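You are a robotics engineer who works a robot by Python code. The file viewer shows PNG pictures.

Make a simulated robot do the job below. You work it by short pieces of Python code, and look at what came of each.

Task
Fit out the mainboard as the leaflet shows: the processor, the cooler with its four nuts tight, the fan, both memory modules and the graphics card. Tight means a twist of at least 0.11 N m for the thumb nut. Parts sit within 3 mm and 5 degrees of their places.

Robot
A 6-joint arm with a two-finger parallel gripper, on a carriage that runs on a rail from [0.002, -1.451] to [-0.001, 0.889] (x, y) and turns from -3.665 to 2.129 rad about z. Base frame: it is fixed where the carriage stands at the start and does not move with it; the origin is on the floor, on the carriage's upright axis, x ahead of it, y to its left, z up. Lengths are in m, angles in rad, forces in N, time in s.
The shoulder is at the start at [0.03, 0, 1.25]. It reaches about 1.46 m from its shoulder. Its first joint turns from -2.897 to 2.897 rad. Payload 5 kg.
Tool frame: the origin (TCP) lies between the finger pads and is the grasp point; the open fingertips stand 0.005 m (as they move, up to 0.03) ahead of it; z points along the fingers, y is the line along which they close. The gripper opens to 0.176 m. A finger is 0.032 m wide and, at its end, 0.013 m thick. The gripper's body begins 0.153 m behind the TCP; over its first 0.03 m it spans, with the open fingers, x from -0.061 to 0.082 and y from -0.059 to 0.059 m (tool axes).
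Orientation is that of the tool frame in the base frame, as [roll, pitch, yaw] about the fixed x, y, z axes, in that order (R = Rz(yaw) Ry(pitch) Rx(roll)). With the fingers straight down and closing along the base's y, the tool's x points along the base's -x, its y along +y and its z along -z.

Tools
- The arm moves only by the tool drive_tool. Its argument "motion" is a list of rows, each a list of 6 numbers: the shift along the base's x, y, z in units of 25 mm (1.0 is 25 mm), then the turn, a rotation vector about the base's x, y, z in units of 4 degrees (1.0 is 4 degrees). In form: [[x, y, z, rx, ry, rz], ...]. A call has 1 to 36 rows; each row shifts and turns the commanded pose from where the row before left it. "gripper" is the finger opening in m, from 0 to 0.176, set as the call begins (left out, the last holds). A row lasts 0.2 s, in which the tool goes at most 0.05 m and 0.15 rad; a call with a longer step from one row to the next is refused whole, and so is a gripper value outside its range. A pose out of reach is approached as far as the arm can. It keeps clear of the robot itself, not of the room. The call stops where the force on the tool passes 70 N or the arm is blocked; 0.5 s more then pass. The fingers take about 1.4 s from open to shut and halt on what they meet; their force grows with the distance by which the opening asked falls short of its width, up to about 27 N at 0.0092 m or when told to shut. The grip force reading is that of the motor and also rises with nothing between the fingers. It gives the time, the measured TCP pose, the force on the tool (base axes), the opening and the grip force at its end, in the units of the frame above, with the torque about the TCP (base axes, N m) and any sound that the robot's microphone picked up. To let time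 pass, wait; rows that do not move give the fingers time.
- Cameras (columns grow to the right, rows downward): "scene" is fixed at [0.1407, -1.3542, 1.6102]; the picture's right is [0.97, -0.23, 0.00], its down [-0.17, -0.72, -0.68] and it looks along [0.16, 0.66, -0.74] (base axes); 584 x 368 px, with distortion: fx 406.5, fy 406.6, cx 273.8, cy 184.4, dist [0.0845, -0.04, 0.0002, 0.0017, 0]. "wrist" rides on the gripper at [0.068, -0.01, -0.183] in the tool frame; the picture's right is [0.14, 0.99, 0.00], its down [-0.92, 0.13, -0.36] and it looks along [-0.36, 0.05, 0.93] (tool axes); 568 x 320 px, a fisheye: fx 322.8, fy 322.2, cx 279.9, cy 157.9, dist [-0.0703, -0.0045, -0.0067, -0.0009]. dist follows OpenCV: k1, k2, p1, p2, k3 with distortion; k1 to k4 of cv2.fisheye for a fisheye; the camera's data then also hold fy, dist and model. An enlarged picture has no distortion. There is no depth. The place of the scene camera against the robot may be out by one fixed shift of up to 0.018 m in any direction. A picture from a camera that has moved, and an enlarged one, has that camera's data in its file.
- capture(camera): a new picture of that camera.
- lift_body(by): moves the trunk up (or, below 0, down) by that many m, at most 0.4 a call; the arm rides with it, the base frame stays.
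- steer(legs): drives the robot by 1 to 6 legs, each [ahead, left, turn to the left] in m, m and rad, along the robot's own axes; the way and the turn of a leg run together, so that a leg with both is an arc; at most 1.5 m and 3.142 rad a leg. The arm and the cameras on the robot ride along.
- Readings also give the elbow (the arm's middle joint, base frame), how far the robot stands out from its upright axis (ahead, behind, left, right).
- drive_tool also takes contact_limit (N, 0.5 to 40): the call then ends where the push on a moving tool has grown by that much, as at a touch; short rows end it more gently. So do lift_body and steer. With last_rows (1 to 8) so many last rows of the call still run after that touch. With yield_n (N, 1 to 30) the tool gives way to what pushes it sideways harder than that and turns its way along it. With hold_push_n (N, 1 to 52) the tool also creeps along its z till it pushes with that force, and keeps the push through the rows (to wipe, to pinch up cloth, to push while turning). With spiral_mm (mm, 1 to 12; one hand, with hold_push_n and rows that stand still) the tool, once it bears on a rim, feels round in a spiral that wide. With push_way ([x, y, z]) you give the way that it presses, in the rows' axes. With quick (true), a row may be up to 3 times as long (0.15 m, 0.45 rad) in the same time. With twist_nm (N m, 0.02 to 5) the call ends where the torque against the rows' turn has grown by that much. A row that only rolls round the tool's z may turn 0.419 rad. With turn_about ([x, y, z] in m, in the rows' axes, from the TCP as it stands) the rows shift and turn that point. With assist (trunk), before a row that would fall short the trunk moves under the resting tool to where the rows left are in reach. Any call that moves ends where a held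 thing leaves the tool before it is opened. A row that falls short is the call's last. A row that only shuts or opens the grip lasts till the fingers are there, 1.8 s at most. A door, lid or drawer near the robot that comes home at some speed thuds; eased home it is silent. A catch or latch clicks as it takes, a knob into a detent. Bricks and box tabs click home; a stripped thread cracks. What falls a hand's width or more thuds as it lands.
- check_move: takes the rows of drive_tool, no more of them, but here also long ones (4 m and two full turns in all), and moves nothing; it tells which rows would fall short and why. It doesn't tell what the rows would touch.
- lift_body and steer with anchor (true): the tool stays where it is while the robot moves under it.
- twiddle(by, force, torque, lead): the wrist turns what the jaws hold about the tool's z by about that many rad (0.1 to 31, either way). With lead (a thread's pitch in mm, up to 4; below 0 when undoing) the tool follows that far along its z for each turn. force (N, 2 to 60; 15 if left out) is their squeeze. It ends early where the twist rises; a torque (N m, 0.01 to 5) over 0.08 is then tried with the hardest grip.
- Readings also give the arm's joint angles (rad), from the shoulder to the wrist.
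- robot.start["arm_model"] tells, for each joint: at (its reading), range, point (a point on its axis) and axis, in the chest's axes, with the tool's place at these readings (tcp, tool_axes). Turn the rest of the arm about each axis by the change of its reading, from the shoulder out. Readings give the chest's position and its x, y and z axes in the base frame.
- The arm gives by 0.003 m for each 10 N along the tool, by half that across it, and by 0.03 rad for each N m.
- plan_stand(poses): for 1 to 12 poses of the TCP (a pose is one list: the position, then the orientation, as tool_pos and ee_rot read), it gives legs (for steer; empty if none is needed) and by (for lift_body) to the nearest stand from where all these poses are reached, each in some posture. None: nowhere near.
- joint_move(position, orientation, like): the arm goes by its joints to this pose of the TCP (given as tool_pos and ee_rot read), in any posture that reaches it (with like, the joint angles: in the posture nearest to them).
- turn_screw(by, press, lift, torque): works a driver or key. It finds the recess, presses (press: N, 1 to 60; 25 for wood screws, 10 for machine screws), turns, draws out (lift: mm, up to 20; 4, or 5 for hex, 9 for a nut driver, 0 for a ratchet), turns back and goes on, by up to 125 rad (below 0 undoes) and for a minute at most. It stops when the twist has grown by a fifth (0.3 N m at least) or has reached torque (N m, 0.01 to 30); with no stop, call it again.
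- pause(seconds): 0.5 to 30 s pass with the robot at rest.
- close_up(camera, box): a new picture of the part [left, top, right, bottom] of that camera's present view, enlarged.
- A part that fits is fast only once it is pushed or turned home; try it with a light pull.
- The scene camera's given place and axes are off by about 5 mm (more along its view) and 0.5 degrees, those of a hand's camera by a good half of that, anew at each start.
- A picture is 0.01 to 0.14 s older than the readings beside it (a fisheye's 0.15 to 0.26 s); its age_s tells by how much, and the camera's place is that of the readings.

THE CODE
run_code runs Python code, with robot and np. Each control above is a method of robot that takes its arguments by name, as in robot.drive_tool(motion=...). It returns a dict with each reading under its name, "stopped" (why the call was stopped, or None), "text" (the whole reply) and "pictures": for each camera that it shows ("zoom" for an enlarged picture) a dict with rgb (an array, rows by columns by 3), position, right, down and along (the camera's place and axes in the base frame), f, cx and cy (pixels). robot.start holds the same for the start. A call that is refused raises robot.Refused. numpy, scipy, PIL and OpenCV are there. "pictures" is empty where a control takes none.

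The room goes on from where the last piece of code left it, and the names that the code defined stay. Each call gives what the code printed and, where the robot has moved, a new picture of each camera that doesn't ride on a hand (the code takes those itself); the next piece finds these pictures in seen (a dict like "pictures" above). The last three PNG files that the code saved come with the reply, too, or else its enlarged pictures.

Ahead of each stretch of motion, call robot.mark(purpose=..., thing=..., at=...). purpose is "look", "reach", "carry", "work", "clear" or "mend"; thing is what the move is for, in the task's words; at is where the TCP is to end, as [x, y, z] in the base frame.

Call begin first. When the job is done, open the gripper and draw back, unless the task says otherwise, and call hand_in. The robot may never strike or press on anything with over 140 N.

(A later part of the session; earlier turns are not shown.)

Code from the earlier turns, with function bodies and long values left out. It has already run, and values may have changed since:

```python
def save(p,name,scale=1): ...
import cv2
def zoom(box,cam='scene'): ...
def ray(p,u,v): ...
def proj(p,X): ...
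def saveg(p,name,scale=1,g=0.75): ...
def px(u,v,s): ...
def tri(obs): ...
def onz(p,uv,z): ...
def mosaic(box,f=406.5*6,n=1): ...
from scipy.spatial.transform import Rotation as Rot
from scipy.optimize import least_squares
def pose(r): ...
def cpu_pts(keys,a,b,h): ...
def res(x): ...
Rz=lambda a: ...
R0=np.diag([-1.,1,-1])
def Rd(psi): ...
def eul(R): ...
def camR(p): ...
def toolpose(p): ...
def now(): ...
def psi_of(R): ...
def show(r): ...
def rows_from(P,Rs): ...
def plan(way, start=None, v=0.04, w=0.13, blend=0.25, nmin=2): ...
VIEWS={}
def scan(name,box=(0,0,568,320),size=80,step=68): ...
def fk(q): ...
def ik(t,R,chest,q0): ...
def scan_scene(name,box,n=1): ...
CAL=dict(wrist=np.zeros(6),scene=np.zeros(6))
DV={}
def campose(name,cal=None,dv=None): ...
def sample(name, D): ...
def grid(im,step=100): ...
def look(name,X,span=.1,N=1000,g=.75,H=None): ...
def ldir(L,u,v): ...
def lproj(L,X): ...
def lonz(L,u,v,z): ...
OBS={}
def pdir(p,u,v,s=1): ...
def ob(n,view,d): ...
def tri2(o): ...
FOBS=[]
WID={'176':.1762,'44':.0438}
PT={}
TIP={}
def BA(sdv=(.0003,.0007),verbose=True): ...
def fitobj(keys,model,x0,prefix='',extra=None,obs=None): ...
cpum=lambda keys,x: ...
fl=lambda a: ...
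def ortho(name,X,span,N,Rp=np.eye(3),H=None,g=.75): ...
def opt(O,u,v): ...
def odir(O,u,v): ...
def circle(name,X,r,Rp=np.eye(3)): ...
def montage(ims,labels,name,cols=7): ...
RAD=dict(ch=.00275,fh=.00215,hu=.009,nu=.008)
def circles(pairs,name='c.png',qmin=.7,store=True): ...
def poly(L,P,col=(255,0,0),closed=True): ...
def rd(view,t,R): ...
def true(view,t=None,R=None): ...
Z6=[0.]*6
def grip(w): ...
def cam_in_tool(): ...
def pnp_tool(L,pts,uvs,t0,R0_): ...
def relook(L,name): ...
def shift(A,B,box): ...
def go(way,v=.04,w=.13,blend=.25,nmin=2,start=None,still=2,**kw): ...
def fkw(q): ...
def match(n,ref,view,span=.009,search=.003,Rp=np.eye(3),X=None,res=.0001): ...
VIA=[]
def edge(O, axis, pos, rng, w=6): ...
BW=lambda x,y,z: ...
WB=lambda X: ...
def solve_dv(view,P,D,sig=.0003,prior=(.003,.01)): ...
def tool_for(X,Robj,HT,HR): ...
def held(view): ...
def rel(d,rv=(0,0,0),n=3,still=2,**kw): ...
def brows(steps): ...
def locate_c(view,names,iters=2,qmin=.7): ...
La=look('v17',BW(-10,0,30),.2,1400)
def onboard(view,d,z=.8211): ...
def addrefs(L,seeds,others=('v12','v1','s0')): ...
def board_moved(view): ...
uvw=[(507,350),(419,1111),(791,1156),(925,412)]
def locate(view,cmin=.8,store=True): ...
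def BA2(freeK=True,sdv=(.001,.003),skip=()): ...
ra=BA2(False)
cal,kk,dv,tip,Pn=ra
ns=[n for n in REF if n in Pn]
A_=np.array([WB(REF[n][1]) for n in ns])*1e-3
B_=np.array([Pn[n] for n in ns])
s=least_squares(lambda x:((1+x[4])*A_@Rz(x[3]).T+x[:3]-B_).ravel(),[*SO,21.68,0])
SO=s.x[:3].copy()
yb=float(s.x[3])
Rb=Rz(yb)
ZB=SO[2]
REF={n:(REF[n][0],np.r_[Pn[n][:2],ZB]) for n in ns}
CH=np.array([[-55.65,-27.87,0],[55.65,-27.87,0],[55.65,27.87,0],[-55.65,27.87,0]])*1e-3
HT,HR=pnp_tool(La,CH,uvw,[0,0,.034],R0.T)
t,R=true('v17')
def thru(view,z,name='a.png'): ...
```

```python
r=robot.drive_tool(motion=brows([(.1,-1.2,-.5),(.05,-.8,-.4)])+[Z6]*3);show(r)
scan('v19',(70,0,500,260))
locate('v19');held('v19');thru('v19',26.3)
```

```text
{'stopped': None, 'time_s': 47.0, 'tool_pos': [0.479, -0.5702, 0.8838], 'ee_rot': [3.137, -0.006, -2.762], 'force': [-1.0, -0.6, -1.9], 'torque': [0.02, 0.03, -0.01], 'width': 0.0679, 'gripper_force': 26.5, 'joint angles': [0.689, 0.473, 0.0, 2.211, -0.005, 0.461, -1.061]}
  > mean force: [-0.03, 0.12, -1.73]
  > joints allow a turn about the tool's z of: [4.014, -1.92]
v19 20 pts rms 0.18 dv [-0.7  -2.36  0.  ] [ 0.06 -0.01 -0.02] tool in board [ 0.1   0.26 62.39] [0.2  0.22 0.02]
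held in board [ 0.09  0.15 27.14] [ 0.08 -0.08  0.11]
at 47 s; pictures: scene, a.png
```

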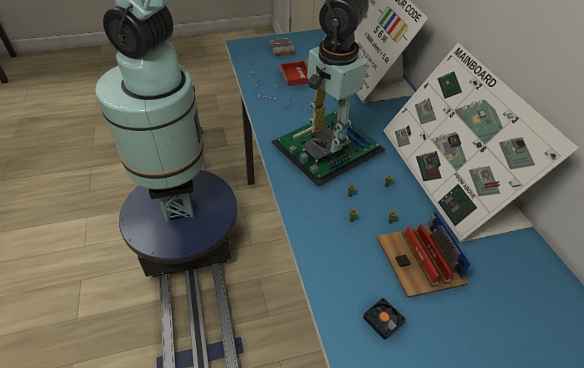

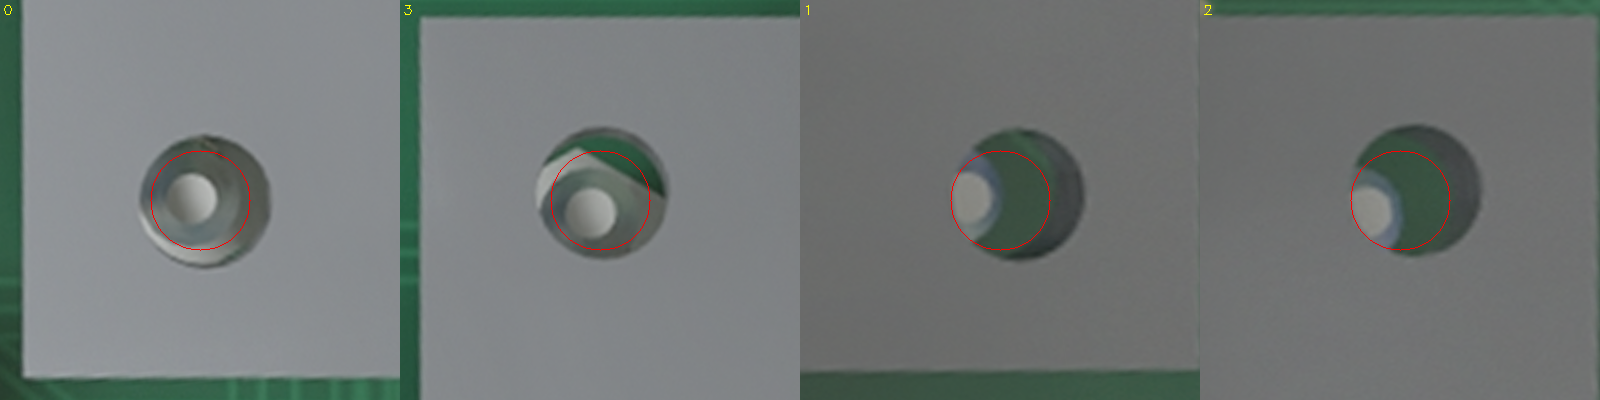

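```python
r=robot.drive_tool(motion=brows([(-.15,-.15,-1.5)]+[(0,0,-2.)]*4+[(0,0,-1.2),(0,0,-1.),(0,0,-.8),(0,0,-.8),(0,0,-.8),(0,0,-.8)]),contact_limit=6);show(r)
r=robot.pause(seconds=.5);print(r['mean force'])
scan('v20',(70,0,500,260));scan_scene('s20',[275,105,390,190])
locate('v20');held('v20');thru('v20',15.3);save(look('s20',BW(0,0,25),.17,1200),'b.png')
```

```text
{'stopped': "stopped in row 11: the force on the tool changed by as much as was asked; the commanded pose now lies on the row's line, as far along as the tool got", 'time_s': 49.8, 'tool_pos': [0.4781, -0.5721, 0.8715], 'ee_rot': [3.137, -0.003, -2.763], 'force': [-0.4, -0.1, -1.9], 'torque': [-0.01, -0.01, 0.01], 'width': 0.0679, 'gripper_force': 26.9, 'joint angles': [0.691, 0.489, 0.0, 2.218, -0.005, 0.438, -1.063]}
  > joints allow a turn about the tool's z of: [4.014, -1.92]
  > stopped in row 11: the force on the tool changed by as much as was asked; the commanded pose now lies on the row's line, as far along as the tool got
[-0.1, 0.02, -1.88]
v20 22 pts rms 0.17 dv [ 1.45 -0.78  0.49] [ 0.1  -0.21  0.03] tool in board [-1.05  0.04 50.97] [0.18 0.2  0.01]
held in board [-1.05 -0.08 15.71] [ 0.06 -0.1   0.09]
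at 50 s; pictures: scene, a.png, b.png
```

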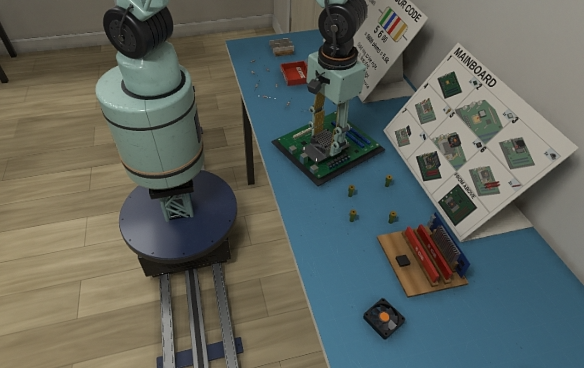

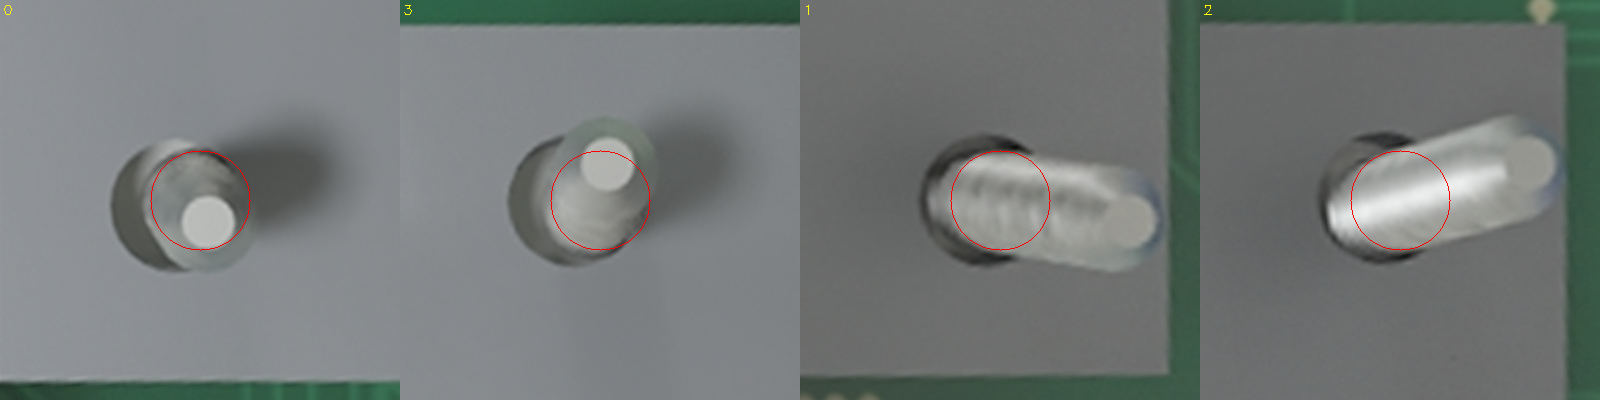

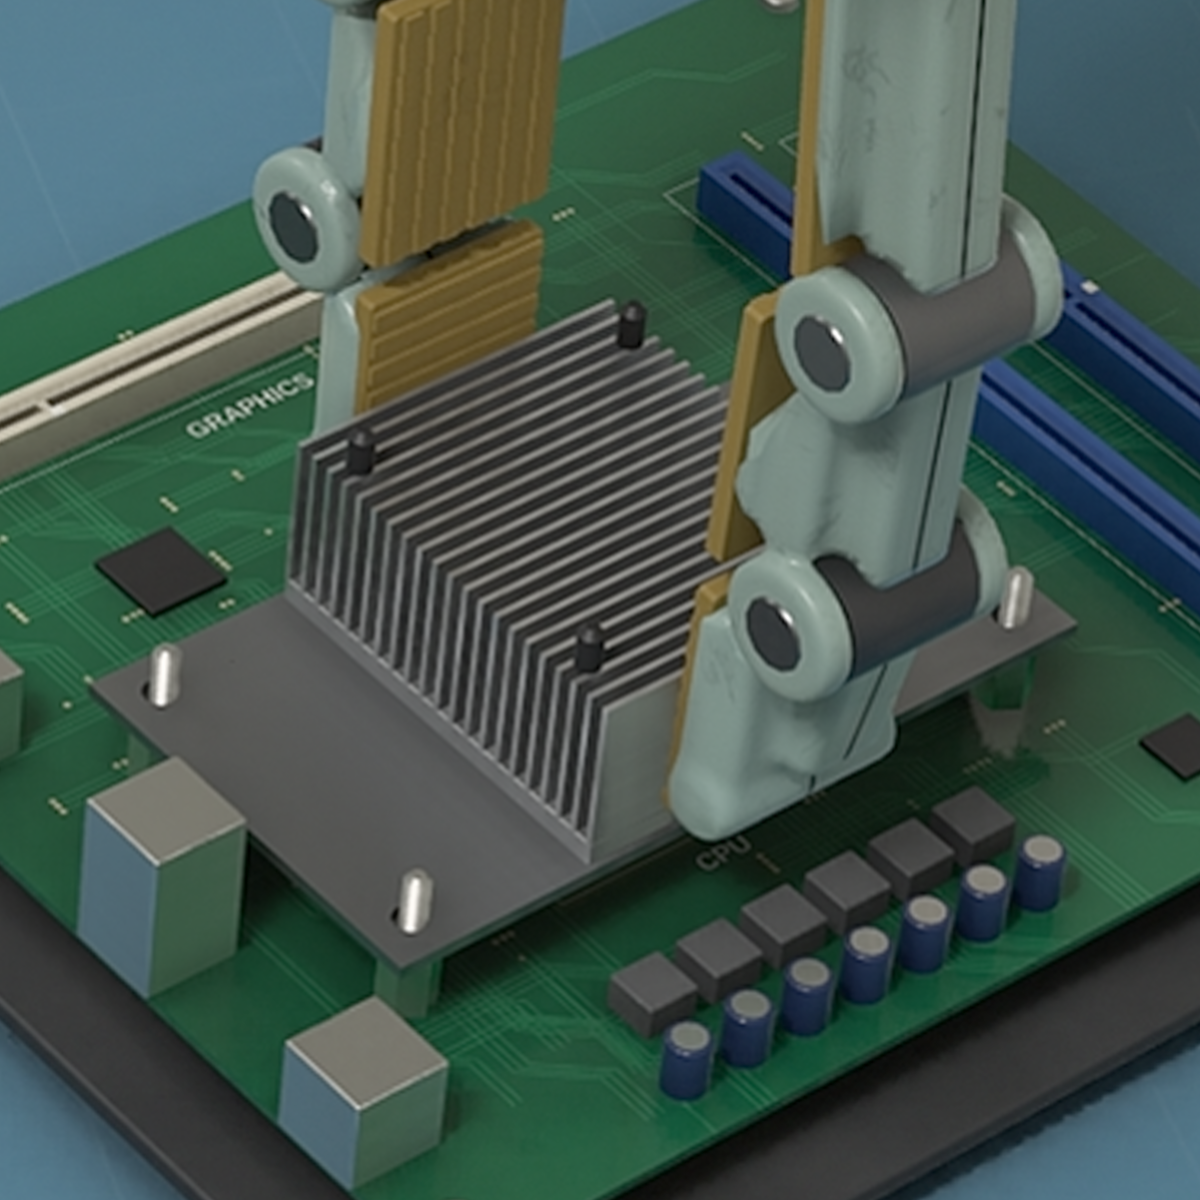

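```python
r=robot.drive_tool(motion=brows([(.5,0,-.6)])+[Z6]*2);show(r)
robot.mark(purpose='clear',thing='cooler',at=fl(BW(0,0,105)))
r=robot.drive_tool(motion=[Z6]*2+brows([(0,0,8),(0,0,16),(0,0,18),(0,0,12)]),gripper=.082);show(r)
t=BW(-.4,0,104.5);R=Rd(yb)
N0=PT['nut0'];print(N0)
robot.mark(purpose='reach',thing='thumb nut',at=fl(N0+[0,0,.0195]))
r=go([(np.r_[N0[:2],t[2]],R),(N0+[0,0,.045],R)],start=(t,R),gripper=.032)
scan('v21',(130,40,568,260));scan_scene('s21',[275,105,420,235])
locate('v21')
save(look('v21',N0,.1,1000),'a.png');save(look('s21',BW(0,-60,25),.35,1400),'b.png')
```

```text
{'stopped': None, 'time_s': 50.9, 'tool_pos': [0.4798, -0.5725, 0.8718], 'ee_rot': [3.139, -0.003, -2.761], 'force': [-0.2, -0.7, -1.0], 'torque': [0.08, -0.07, 0.0], 'width': 0.0679, 'gripper_force': 26.7, 'joint angles': [0.691, 0.49, 0.0, 2.218, -0.002, 0.438, -1.066]}
  > mean force: [0.57, -0.21, -0.92]
  > joints allow a turn about the tool's z of: [4.014, -1.92]
{'stopped': None, 'time_s': 53.0, 'tool_pos': [0.4797, -0.5724, 0.9256], 'ee_rot': [3.141, -0.002, -2.761], 'force': [-0.1, -0.9, -0.4], 'torque': [-0.01, 0.05, -0.03], 'width': 0.0819, 'gripper_force': 0.1, 'joint angles': [0.691, 0.412, 0.0, 2.185, -0.002, 0.546, -1.068]}
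  > joints allow a turn about the tool's z of: [4.014, -1.92]
[ 0.498  -0.7313  0.8333]
{'stopped': None, 'time_s': 55.1, 'tool_pos': [0.4971, -0.7304, 0.8771], 'ee_rot': [-3.14, -0.004, -2.761], 'force': [0.1, 0.3, 0.3], 'torque': [-0.01, 0.0, 0.0], 'width': 0.0315, 'gripper_force': 0.0, 'joint angles': [0.848, 0.599, 0.0, 1.943, -0.005, 0.602, -1.222]}
  > mean force: [0.07, -0.06, -0.8]
  > joints allow a turn about the tool's z of: [4.189, -1.745]
  at [ 0.4964 -0.7303  0.8763] [ 0.0584  0.2016 21.7808] err mm [-1.5821  0.9282 -2.0485] deg [-0.0204  0.2089  0.0798]
v21 15 pts rms 0.18 dv [ 1.15 -0.56  0.45] [ 0.11  0.05 -0.09] tool in board [ -42.64 -153.3    55.57] [ 0.18  0.21 -0.01]
at 55 s; pictures: scene, a.png, b.png
```

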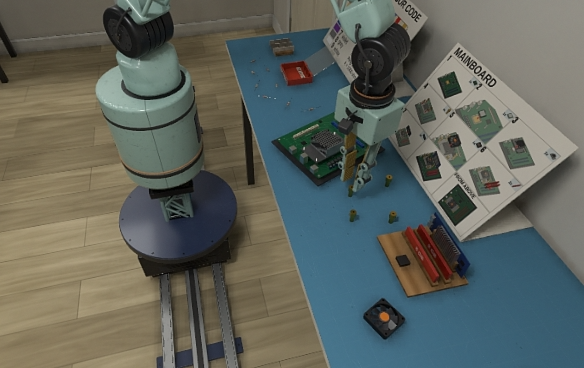

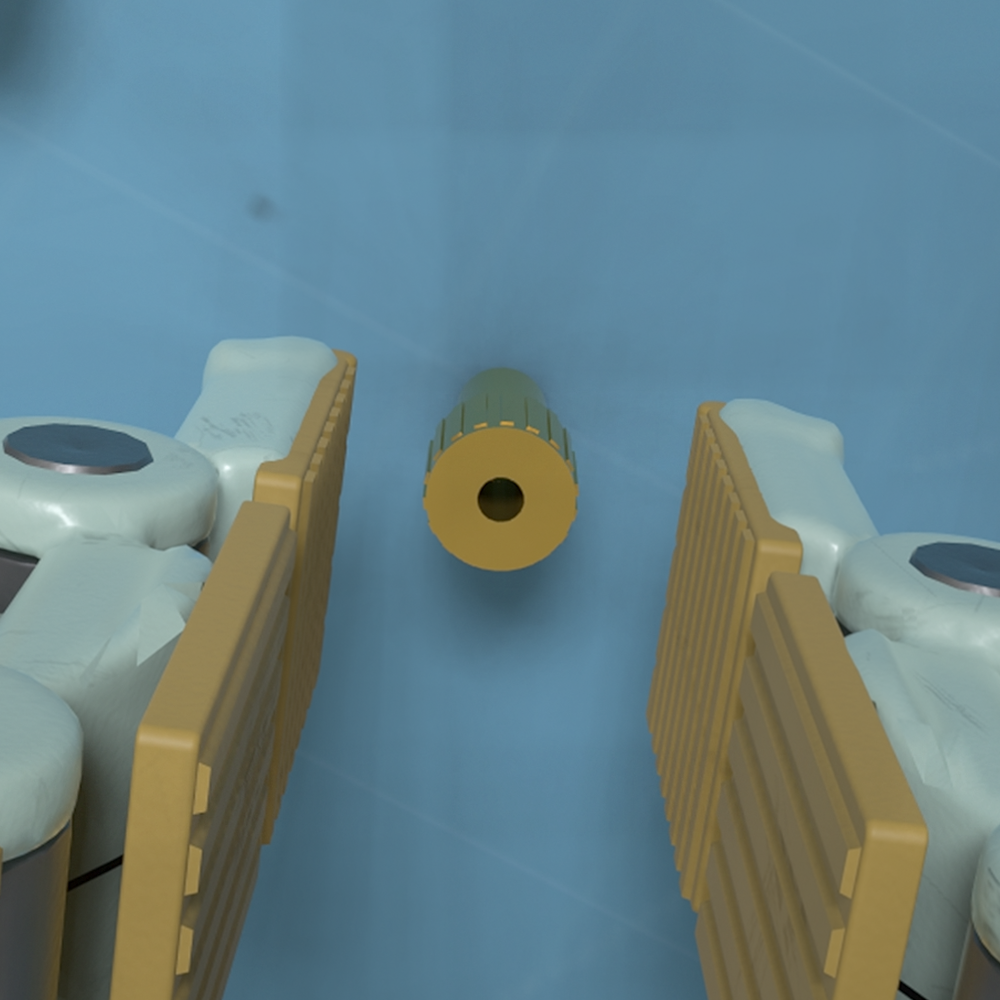

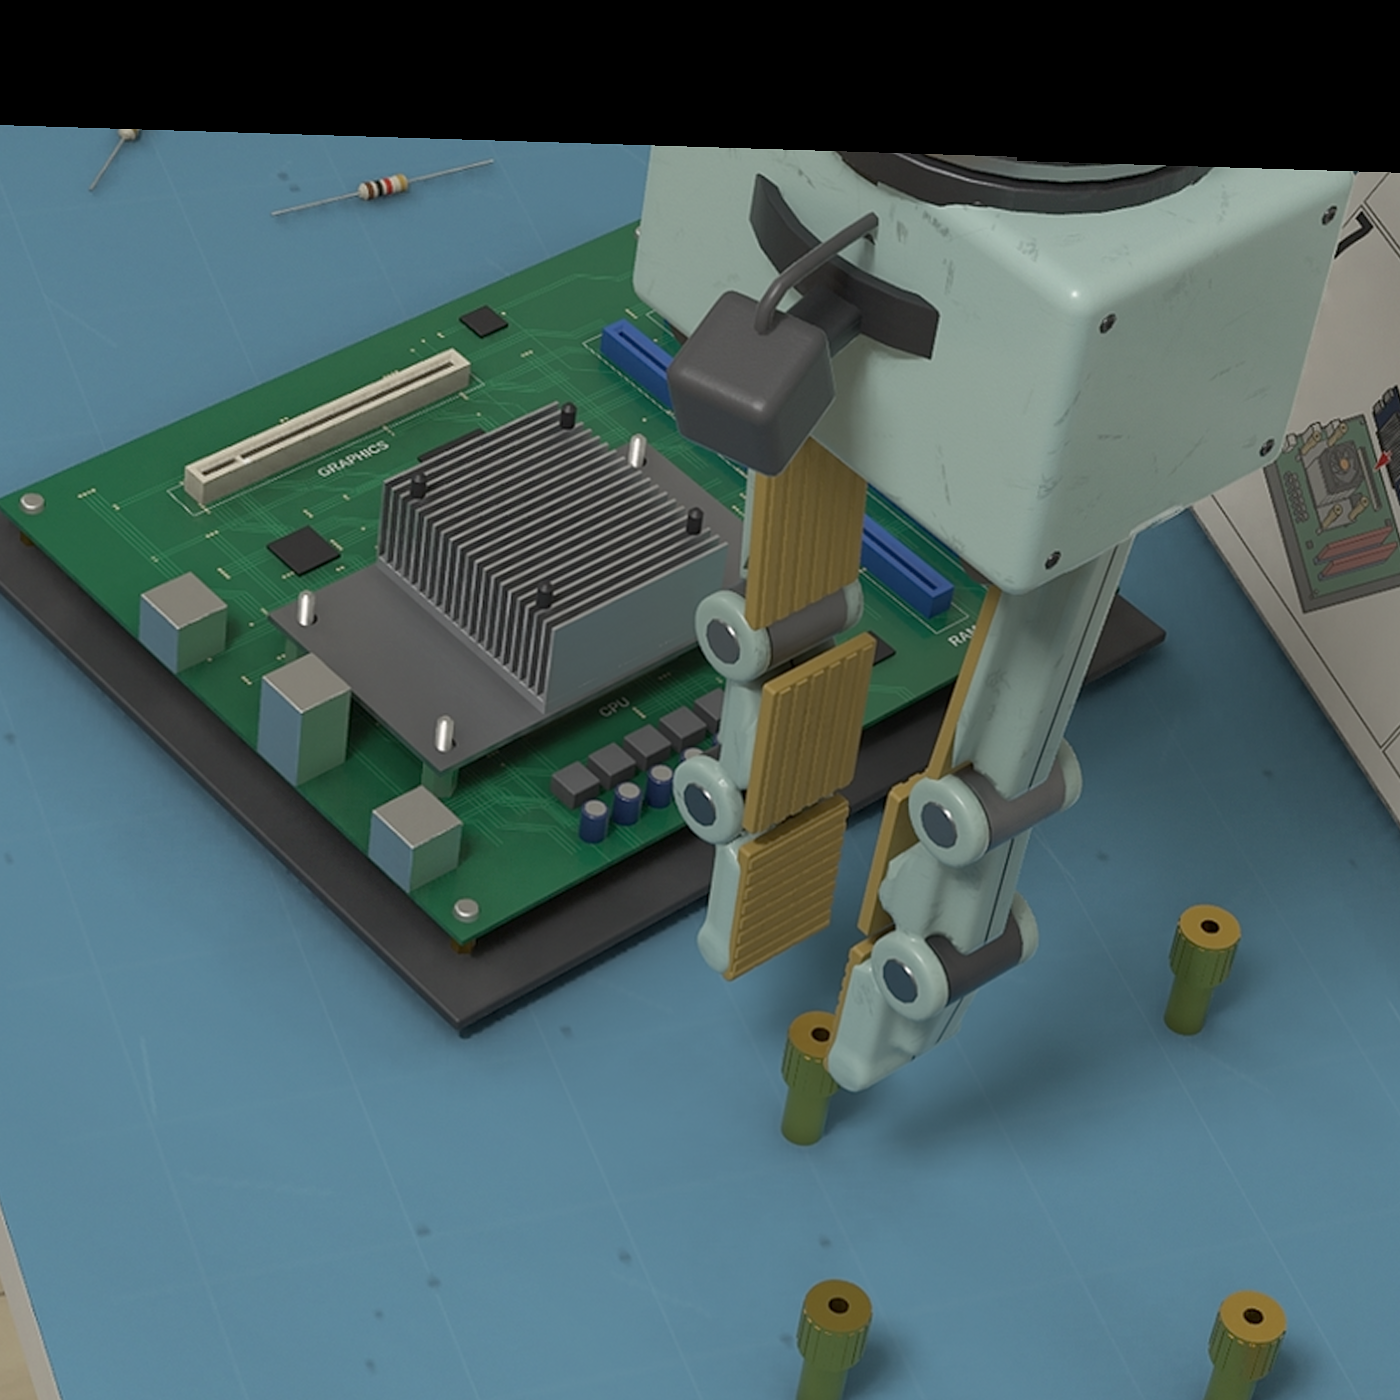

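```python
def nut_top(view,X,name='c.png'):
    c=circle(view,X,.0075);c=circle(view,c['X'],.0075);h=circle(view,c['X'],.0023)
    montage([c['rgb'],h['rgb']],['r%.2f q%.2f'%(c['r']*1e3,c['q']),'r%.2f q%.2f'%(h['r']*1e3,h['q'])],name)
    return h['X'] if h['q']>.8 else c['X'],c,h
t,R=true('v21');X,c,h=nut_top('v21',N0);print((X-N0)*1e3,(X-t)@R*1e3)
r=go([(X+[0,0,.0195],Rd(yb))],start=(t,R),v=.012)
scan('v22',(230,40,568,260));t,R=locate('v22');X,c,h=nut_top('v22',N0);e=(X-t)@R*1e3;print('nut in tool',e)
if abs(e[0])<.5 and abs(e[1])<1:
    r=robot.drive_tool(motion=[Z6]*4,gripper=.008);show(r)
    scan('v23',(230,40,568,260));t,R=locate('v23');X,c,h=nut_top('v23',N0);e=(X-t)@R*1e3;print('nut in tool',e)
    LN=look('v23',N0,.06,900);save(LN,'a.png')
```

```text
[-0.0781 -0.0096  0.    ] [-0.3524 -0.6142 43.3972]
{'stopped': None, 'time_s': 56.4, 'tool_pos': [0.4969, -0.7301, 0.8537], 'ee_rot': [-3.139, -0.004, -2.763], 'force': [0.0, -0.6, 0.3], 'torque': [0.0, 0.0, -0.01], 'width': 0.0315, 'gripper_force': 0.1, 'joint angles': [0.848, 0.627, 0.0, 1.953, -0.007, 0.564, -1.22]}
  > mean force: [-0.17, -0.23, -0.15]
  > joints allow a turn about the tool's z of: [4.189, -1.745]
  at [ 0.4967 -0.7299  0.8537] [ 0.0049  0.2027 21.7186] err mm [-1.2066  1.4138  0.8405] deg [-0.0705  0.1901  0.0176]
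v22 9 pts rms 0.19 dv [ 1.7  -1.41  0.07] [-0.07 -0.02 -0.  ] tool in board [ -41.98 -153.95   32.58] [-0.07  0.21  0.02]
nut in tool [ 0.3063  0.2482 20.4104]
{'stopped': None, 'time_s': 57.8, 'tool_pos': [0.4969, -0.7302, 0.8536], 'ee_rot': [-3.139, -0.004, -2.763], 'force': [-0.2, 0.4, 0.1], 'torque': [0.01, -0.03, 0.02], 'width': 0.0149, 'gripper_force': 15.5, 'joint angles': [0.848, 0.627, 0.0, 1.953, -0.007, 0.562, -1.22]}
  > mean force: [0.04, 0.24, 0.03]
  > joints allow a turn about the tool's z of: [4.189, -1.745]
v23 13 pts rms 0.20 dv [ 1.66 -1.29  0.49] [-0.11 -0.05  0.01] tool in board [ -41.97 -153.87   32.9 ] [-0.13  0.19  0.02]
nut in tool [ 0.277  -0.2798 20.7268]
at 58 s; pictures: scene, c.png, a.png
```

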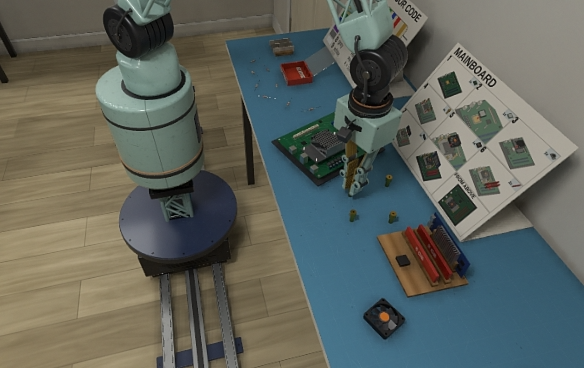

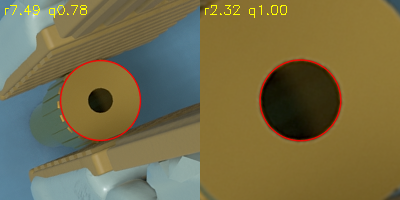

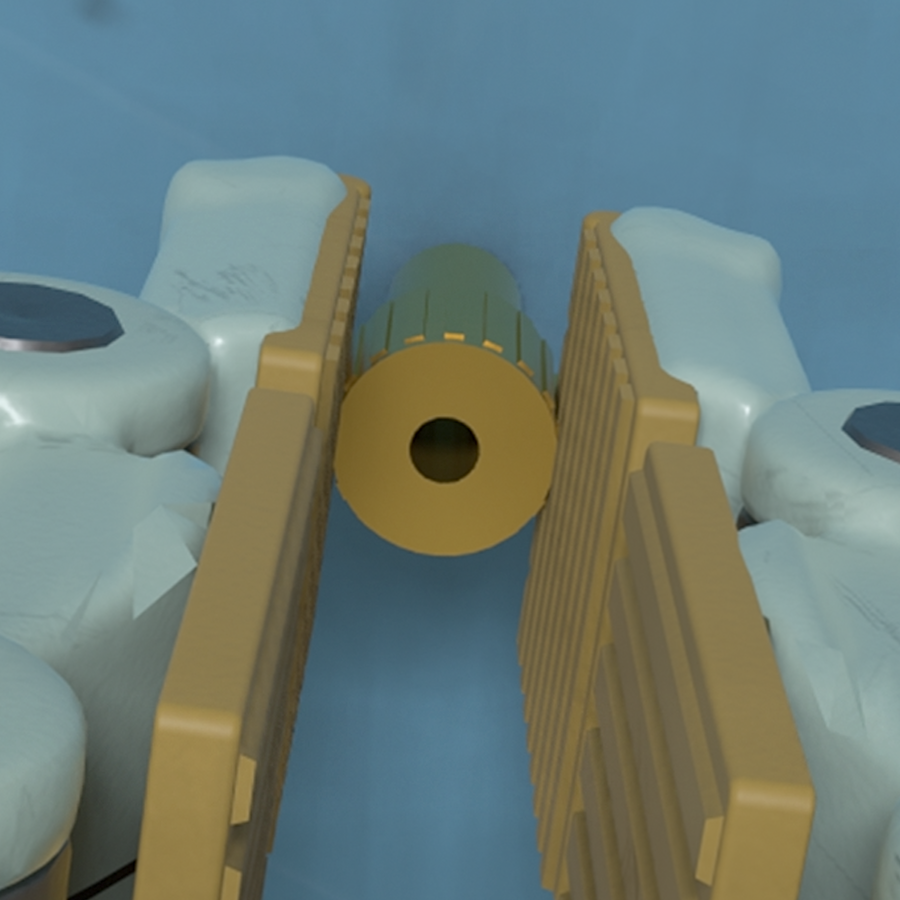

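```python
RAD['st']=.001
for i in range(4): PT['st%d'%i]=BW(CH[i,0]*1e3,CH[i,1]*1e3,23.3)
o=circles([('st%d'%i,'v20') for i in range(4)]+[('st%d'%i,v) for i in (0,1) for v in('v12','v14')]+[('st%d'%i,'v19') for i in (0,3)],name='d.png')
for k,c in o.items(): print(k,WB(c['X']).round(2),round(c['q'],2))
STUD=np.array([[-55.75,-27.85],[55.75,-27.85],[55.75,27.85],[-55.75,27.85]])
HT=np.array([.00028,-.00028,.0546]);HR=R0.T
robot.mark(purpose='carry',thing='thumb nut',at=fl(BW(*STUD[0],77)))
t,R=true('v23')
r=go([(t+[0,0,.068],R),(BW(*STUD[0],105),Rd(yb)),tool_for(BW(*STUD[0],27),Rb,HT,HR)],start=(t,R),v=.035)
scan('v24',(70,0,500,260));scan_scene('s24',[270,115,366,185])
locate('v24');held('v24')
L24=relook(LN,'v24');print(shift(LN,L24,(380,390,510,510)));save(L24,'a.png')
Ls=look('s24',BW(*STUD[0],35),.07,900)
for z in(23.3,27): poly(Ls,[BW(STUD[0,0]+5*np.cos(a),STUD[0,1]+5*np.sin(a),z) for a in np.linspace(0,6.28,40)])
save(Ls,'b.png')
```

```text
('st0', 'v20') [-55.85 -28.05  23.3 ] 1.0
('st1', 'v20') [ 56.03 -27.99  23.3 ] 0.79
('st2', 'v20') [56.03 27.93 23.3 ] 0.6
('st3', 'v20') [-55.87  27.88  23.3 ] 1.0
('st0', 'v12') [-55.98 -27.89  23.3 ] 0.9
('st0', 'v14') [-55.96 -27.89  23.3 ] 1.0
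('st1', 'v12') [ 55.95 -27.87  23.3 ] 0.89
('st1', 'v14') [ 55.94 -27.85  23.3 ] 0.93
('st0', 'v19') [-55.85 -28.07  23.3 ] 0.92
('st3', 'v19') [-55.87  27.86  23.3 ] 0.94
{'stopped': None, 'time_s': 60.1, 'tool_pos': [0.4389, -0.6182, 0.9029], 'ee_rot': [3.139, 0.002, -2.764], 'force': [-0.3, 0.5, -1.2], 'torque': [0.0, -0.01, 0.0], 'width': 0.0149, 'gripper_force': 16.2, 'joint angles': [0.799, 0.445, 0.0, 2.199, 0.007, 0.499, -1.182]}
  > mean force: [0.35, 0.18, -0.67]
  > joints allow a turn about the tool's z of: [4.189, -1.745]
  at [ 0.4387 -0.6169  0.9026] [ 0.1265 -0.0216 21.7569] err mm [-0.4383  1.9344 -0.0987] deg [0.1255 0.0268 0.056 ]
v24 22 pts rms 0.34 dv [ 1.15 -2.3  -0.05] [ 0.24  0.05 -0.06] tool in board [-54.94 -28.17  81.45] [ 0.37 -0.07 -0.  ]
held in board [-55.16 -28.1   26.85] [ 0.37 -0.07 -0.  ]
(array([-0.0406,  0.079 ], dtype=float32), 0.9904606316727899)
at 60 s; pictures: scene, d.png, a.png, b.png
```

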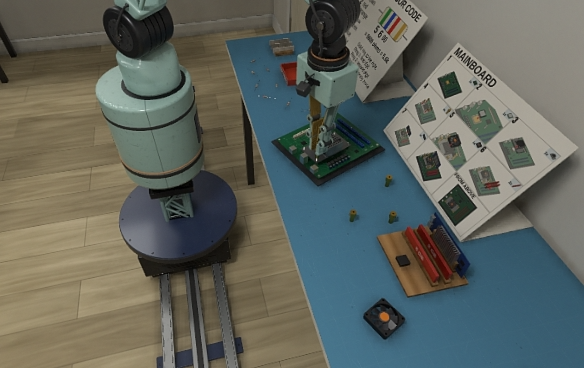

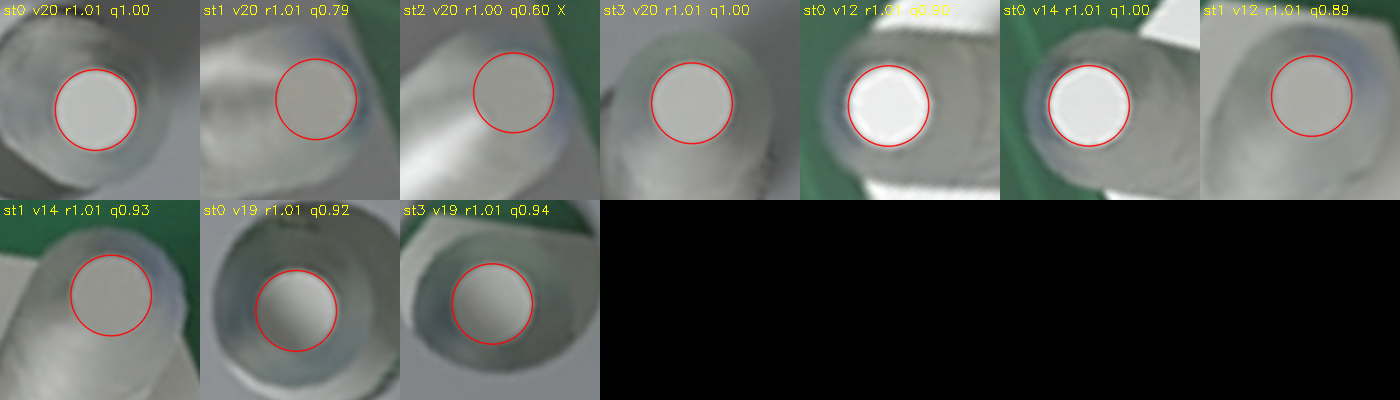

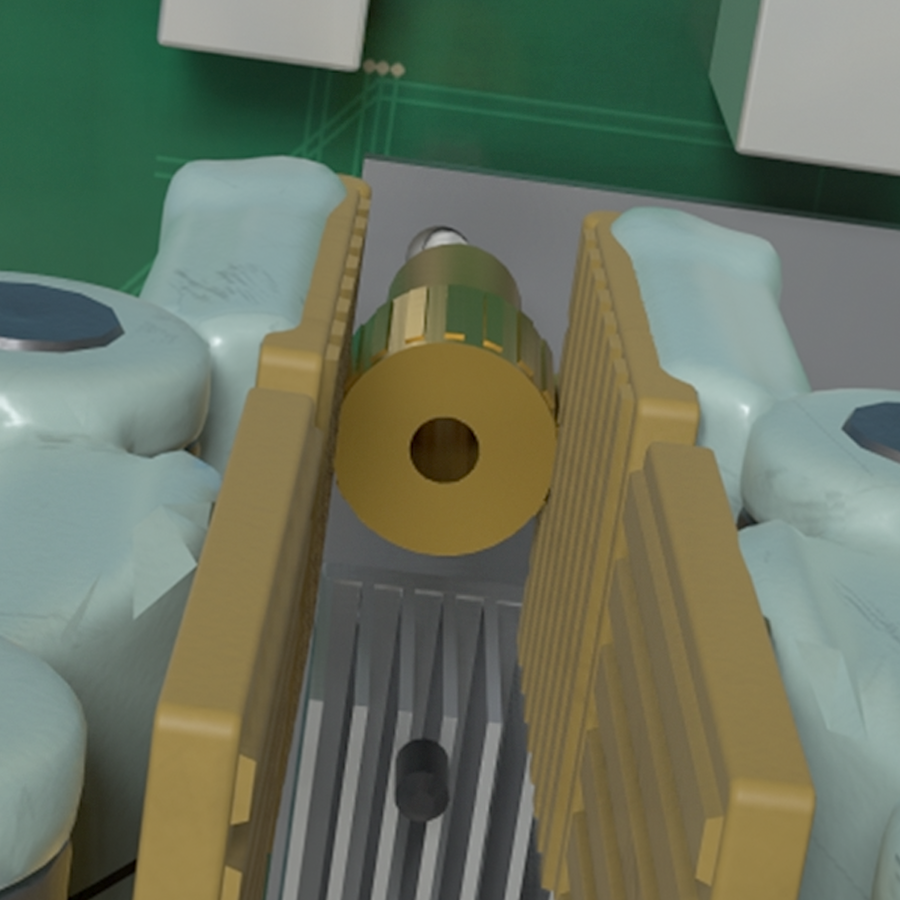

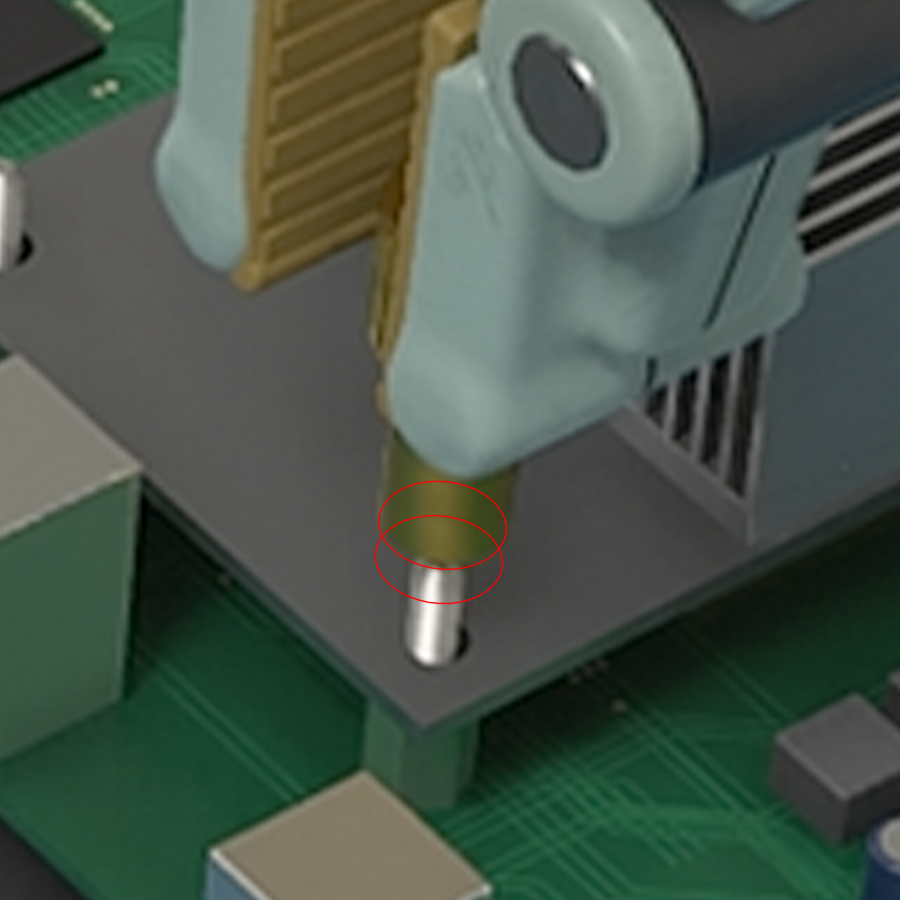

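```python
STUD=np.array([[-55.92,-27.95],[55.95,-27.92],[55.95,27.92],[-55.9,27.9]])
r=robot.drive_tool(motion=brows([(-.75,.15,-1.2),(0,0,-1.2)]+[(0,0,-1.)]*7),contact_limit=4);show(r)
r=robot.pause(seconds=.5);print(r['mean force'])
def nutcheck(k,i,zs=(15.3,)):
    global Ls
    scan('v%d'%k,(70,0,500,260));scan_scene('s%d'%k,[270,105,366,185])
    locate('v%d'%k);held('v%d'%k)
    Lx=relook(LN,'v%d'%k)
    try: print('shift in hand px',shift(LN,Lx,(380,390,510,510)))
    except Exception as e: print('no match')
    Ls=look('s%d'%k,BW(*STUD[i],35),.07,900)
    for z in zs: poly(Ls,[BW(STUD[i,0]+5*np.cos(a),STUD[i,1]+5*np.sin(a),z) for a in np.linspace(0,6.28,40)])
    montage([Lx['rgb'],Ls['rgb']],['',''],'a.png')
nutcheck(25,0)
```

```text
{'stopped': "stopped in row 9: the force on the tool changed by as much as was asked; the commanded pose now lies on the row's line, as far along as the tool got", 'time_s': 62.7, 'tool_pos': [0.4367, -0.6177, 0.8933], 'ee_rot': [3.141, 0.002, -2.764], 'force': [0.4, -0.9, 0.7], 'torque': [-0.01, -0.05, 0.0], 'width': 0.0149, 'gripper_force': 16.2, 'joint angles': [0.801, 0.457, 0.0, 2.206, 0.007, 0.48, -1.183]}
  > joints allow a turn about the tool's z of: [4.189, -1.745]
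  > stopped in row 9: the force on the tool changed by as much as was asked; the commanded pose now lies on the row's line, as far along as the tool got
[0.81, -0.33, 0.67]
v25 17 pts rms 0.40 dv [ 0.15 -0.6   0.04] [ 0.06 -0.   -0.01] tool in board [-55.84 -27.97  72.98] [ 0.13 -0.08  0.01]
held in board [-56.04 -28.12  18.38] [ 0.13 -0.08  0.01]
shift in hand px (array([0.7275, 1.93  ], dtype=float32), 0.9982373226013516)
at 63 s; pictures: scene, a.png
```

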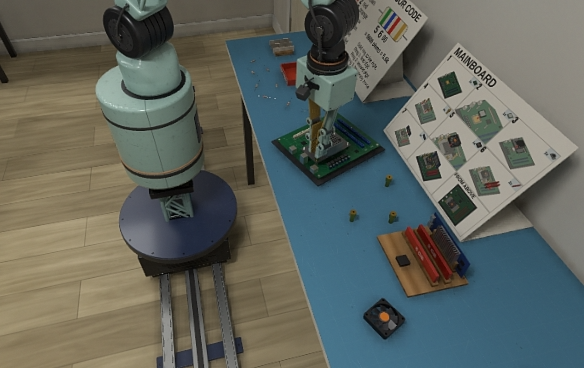

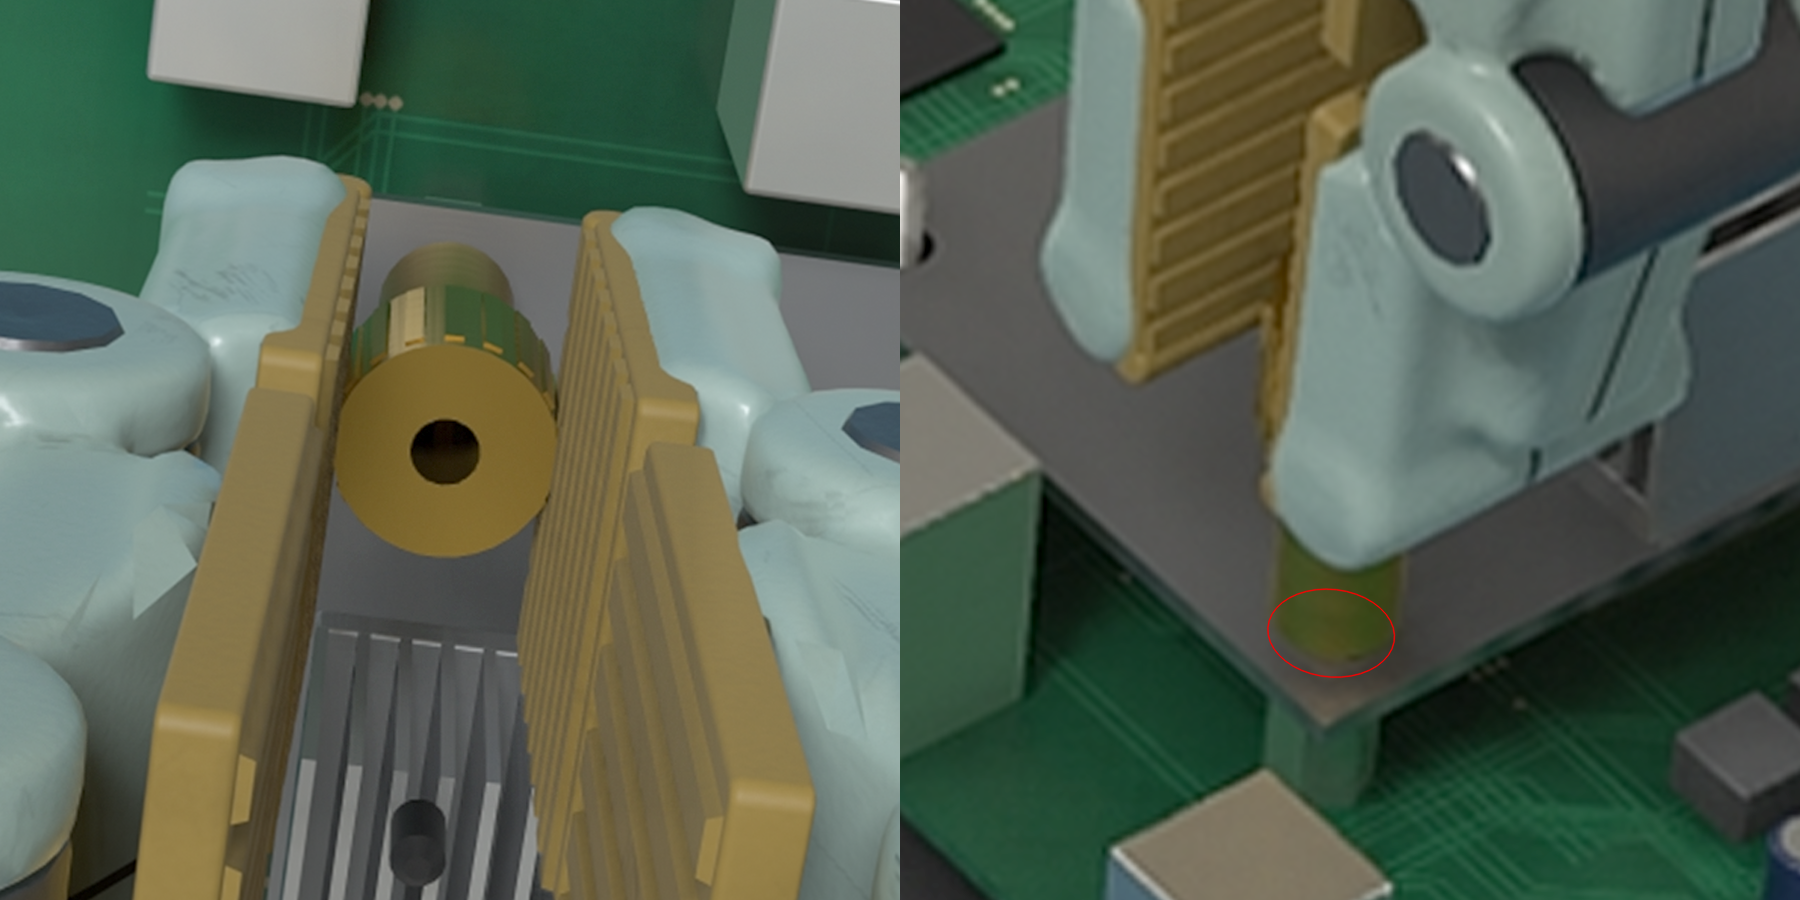

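```python
robot.mark(purpose='work',thing='thumb nut',at=fl(BW(*STUD[0],75)))
r=robot.drive_tool(motion=[Z6]*2+brows([(0,0,2.2),(0,0,1.8)])+[Z6]*2,gripper=.023);show(r)
def nutz(k,i,z0=51):
    v='v%d'%k;scan(v,(70,0,500,260));scan_scene('s%d'%k,[270,105,366,185]);t,R=locate(v)
    X,c,h=nut_top(v,BW(*STUD[i],z0));tc,_=campose(v)
    a=WB(tc);b=WB(X);d=b-a;s=(STUD[i]-a[:2])@d[:2]/(d[:2]@d[:2]);P=a+s*d
    print('nut top if on axis',P.round(2),' by size',(a+d*.00749/c['r']).round(2),'q',c['q'],h['q'])
    Lx=relook(LN,v);Ls=look('s%d'%k,BW(*STUD[i],35),.07,900)
    poly(Ls,[BW(STUD[i,0]+5*np.cos(a),STUD[i,1]+5*np.sin(a),15.3) for a in np.linspace(0,6.28,40)])
    montage([cv2.resize(Lx['rgb'],(700,700),interpolation=cv2.INTER_AREA),cv2.resize(Ls['rgb'],(700,700),interpolation=cv2.INTER_AREA)],['',''],'a.png');return t,R,P
t,R,P=nutz(26,0)
if np.linalg.norm(WB(t)[:2]-STUD[0])<.8:
    r=robot.twiddle(by=6.3,force=15,torque=.16,lead=.7);show(r)
    robot.pause(seconds=.5);nutz(27,0)
```

```text
{'stopped': None, 'time_s': 64.8, 'tool_pos': [0.4367, -0.6182, 0.8981], 'ee_rot': [3.141, 0.004, -2.764], 'force': [-0.4, 0.1, -1.0], 'torque': [0.0, 0.02, -0.01], 'width': 0.0231, 'gripper_force': 0.0, 'joint angles': [0.801, 0.45, 0.0, 2.206, 0.007, 0.485, -1.185]}
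  > mean force: [0.2, -0.12, -0.29]
  > joints allow a turn about the tool's z of: [4.189, -1.745]
v26 20 pts rms 0.36 dv [ 0.11 -0.83  1.06] [-0.08 -0.08 -0.04] tool in board [-56.75 -27.2   76.69] [ 0.11 -0.17  0.  ]
nut top if on axis [-55.9  -28.1   51.88]  by size [-56.14 -28.13  52.59] q 0.7222222222222222 1.0
at 65 s; pictures: scene, c.png, a.png
```

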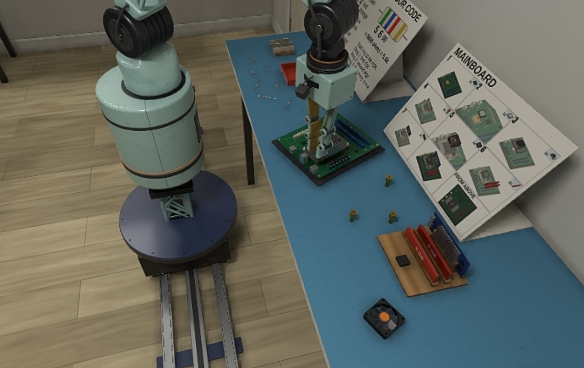

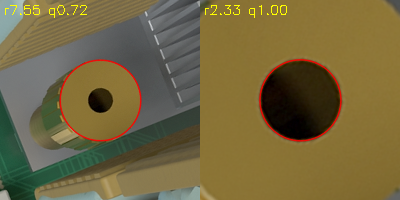

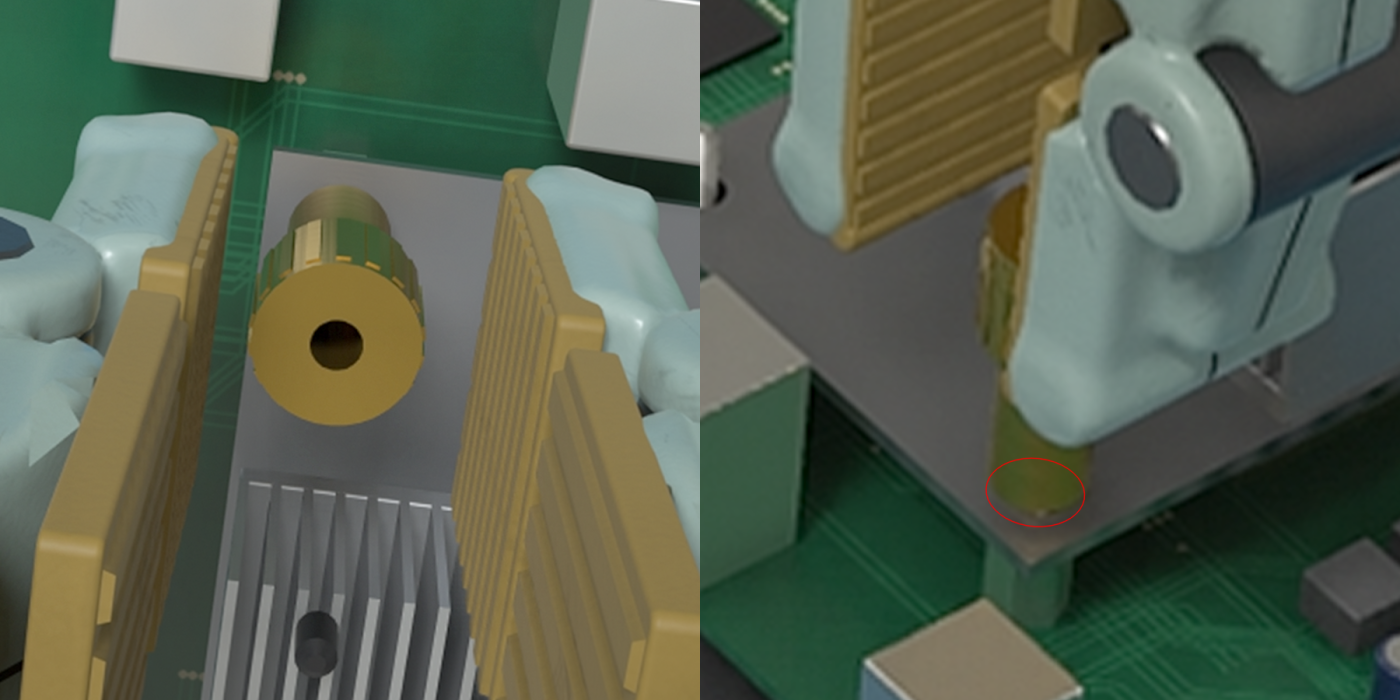

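```python
r=robot.drive_tool(motion=brows([(.8,-.7,0)])+[Z6]*3);show(r)
t,R,P=nutz(27,0)
if np.linalg.norm(WB(t)[:2]-STUD[0])<.8:
    r=robot.twiddle(by=6.3,force=15,torque=.16,lead=.7);show(r)
    robot.pause(seconds=.5);nutz(28,0)
```

```text
{'stopped': None, 'time_s': 65.6, 'tool_pos': [0.4389, -0.6187, 0.898], 'ee_rot': [3.141, 0.002, -2.764], 'force': [-0.3, -0.6, 0.2], 'torque': [-0.05, -0.04, 0.02], 'width': 0.0231, 'gripper_force': 0.1, 'joint angles': [0.799, 0.452, 0.0, 2.203, 0.007, 0.489, -1.183]}
  > mean force: [0.16, -0.14, -0.19]
  > joints allow a turn about the tool's z of: [4.189, -1.745]
v27 20 pts rms 0.37 dv [ 0.98 -1.28 -0.11] [0.05 0.07 0.04] tool in board [-55.03 -28.52  76.54] [ 0.15 -0.11  0.01]
nut top if on axis [-55.9 -28.1  51.9]  by size [-56.1  -28.13  52.5 ] q 0.75 1.0
at 66 s; pictures: scene, c.png, a.png
```

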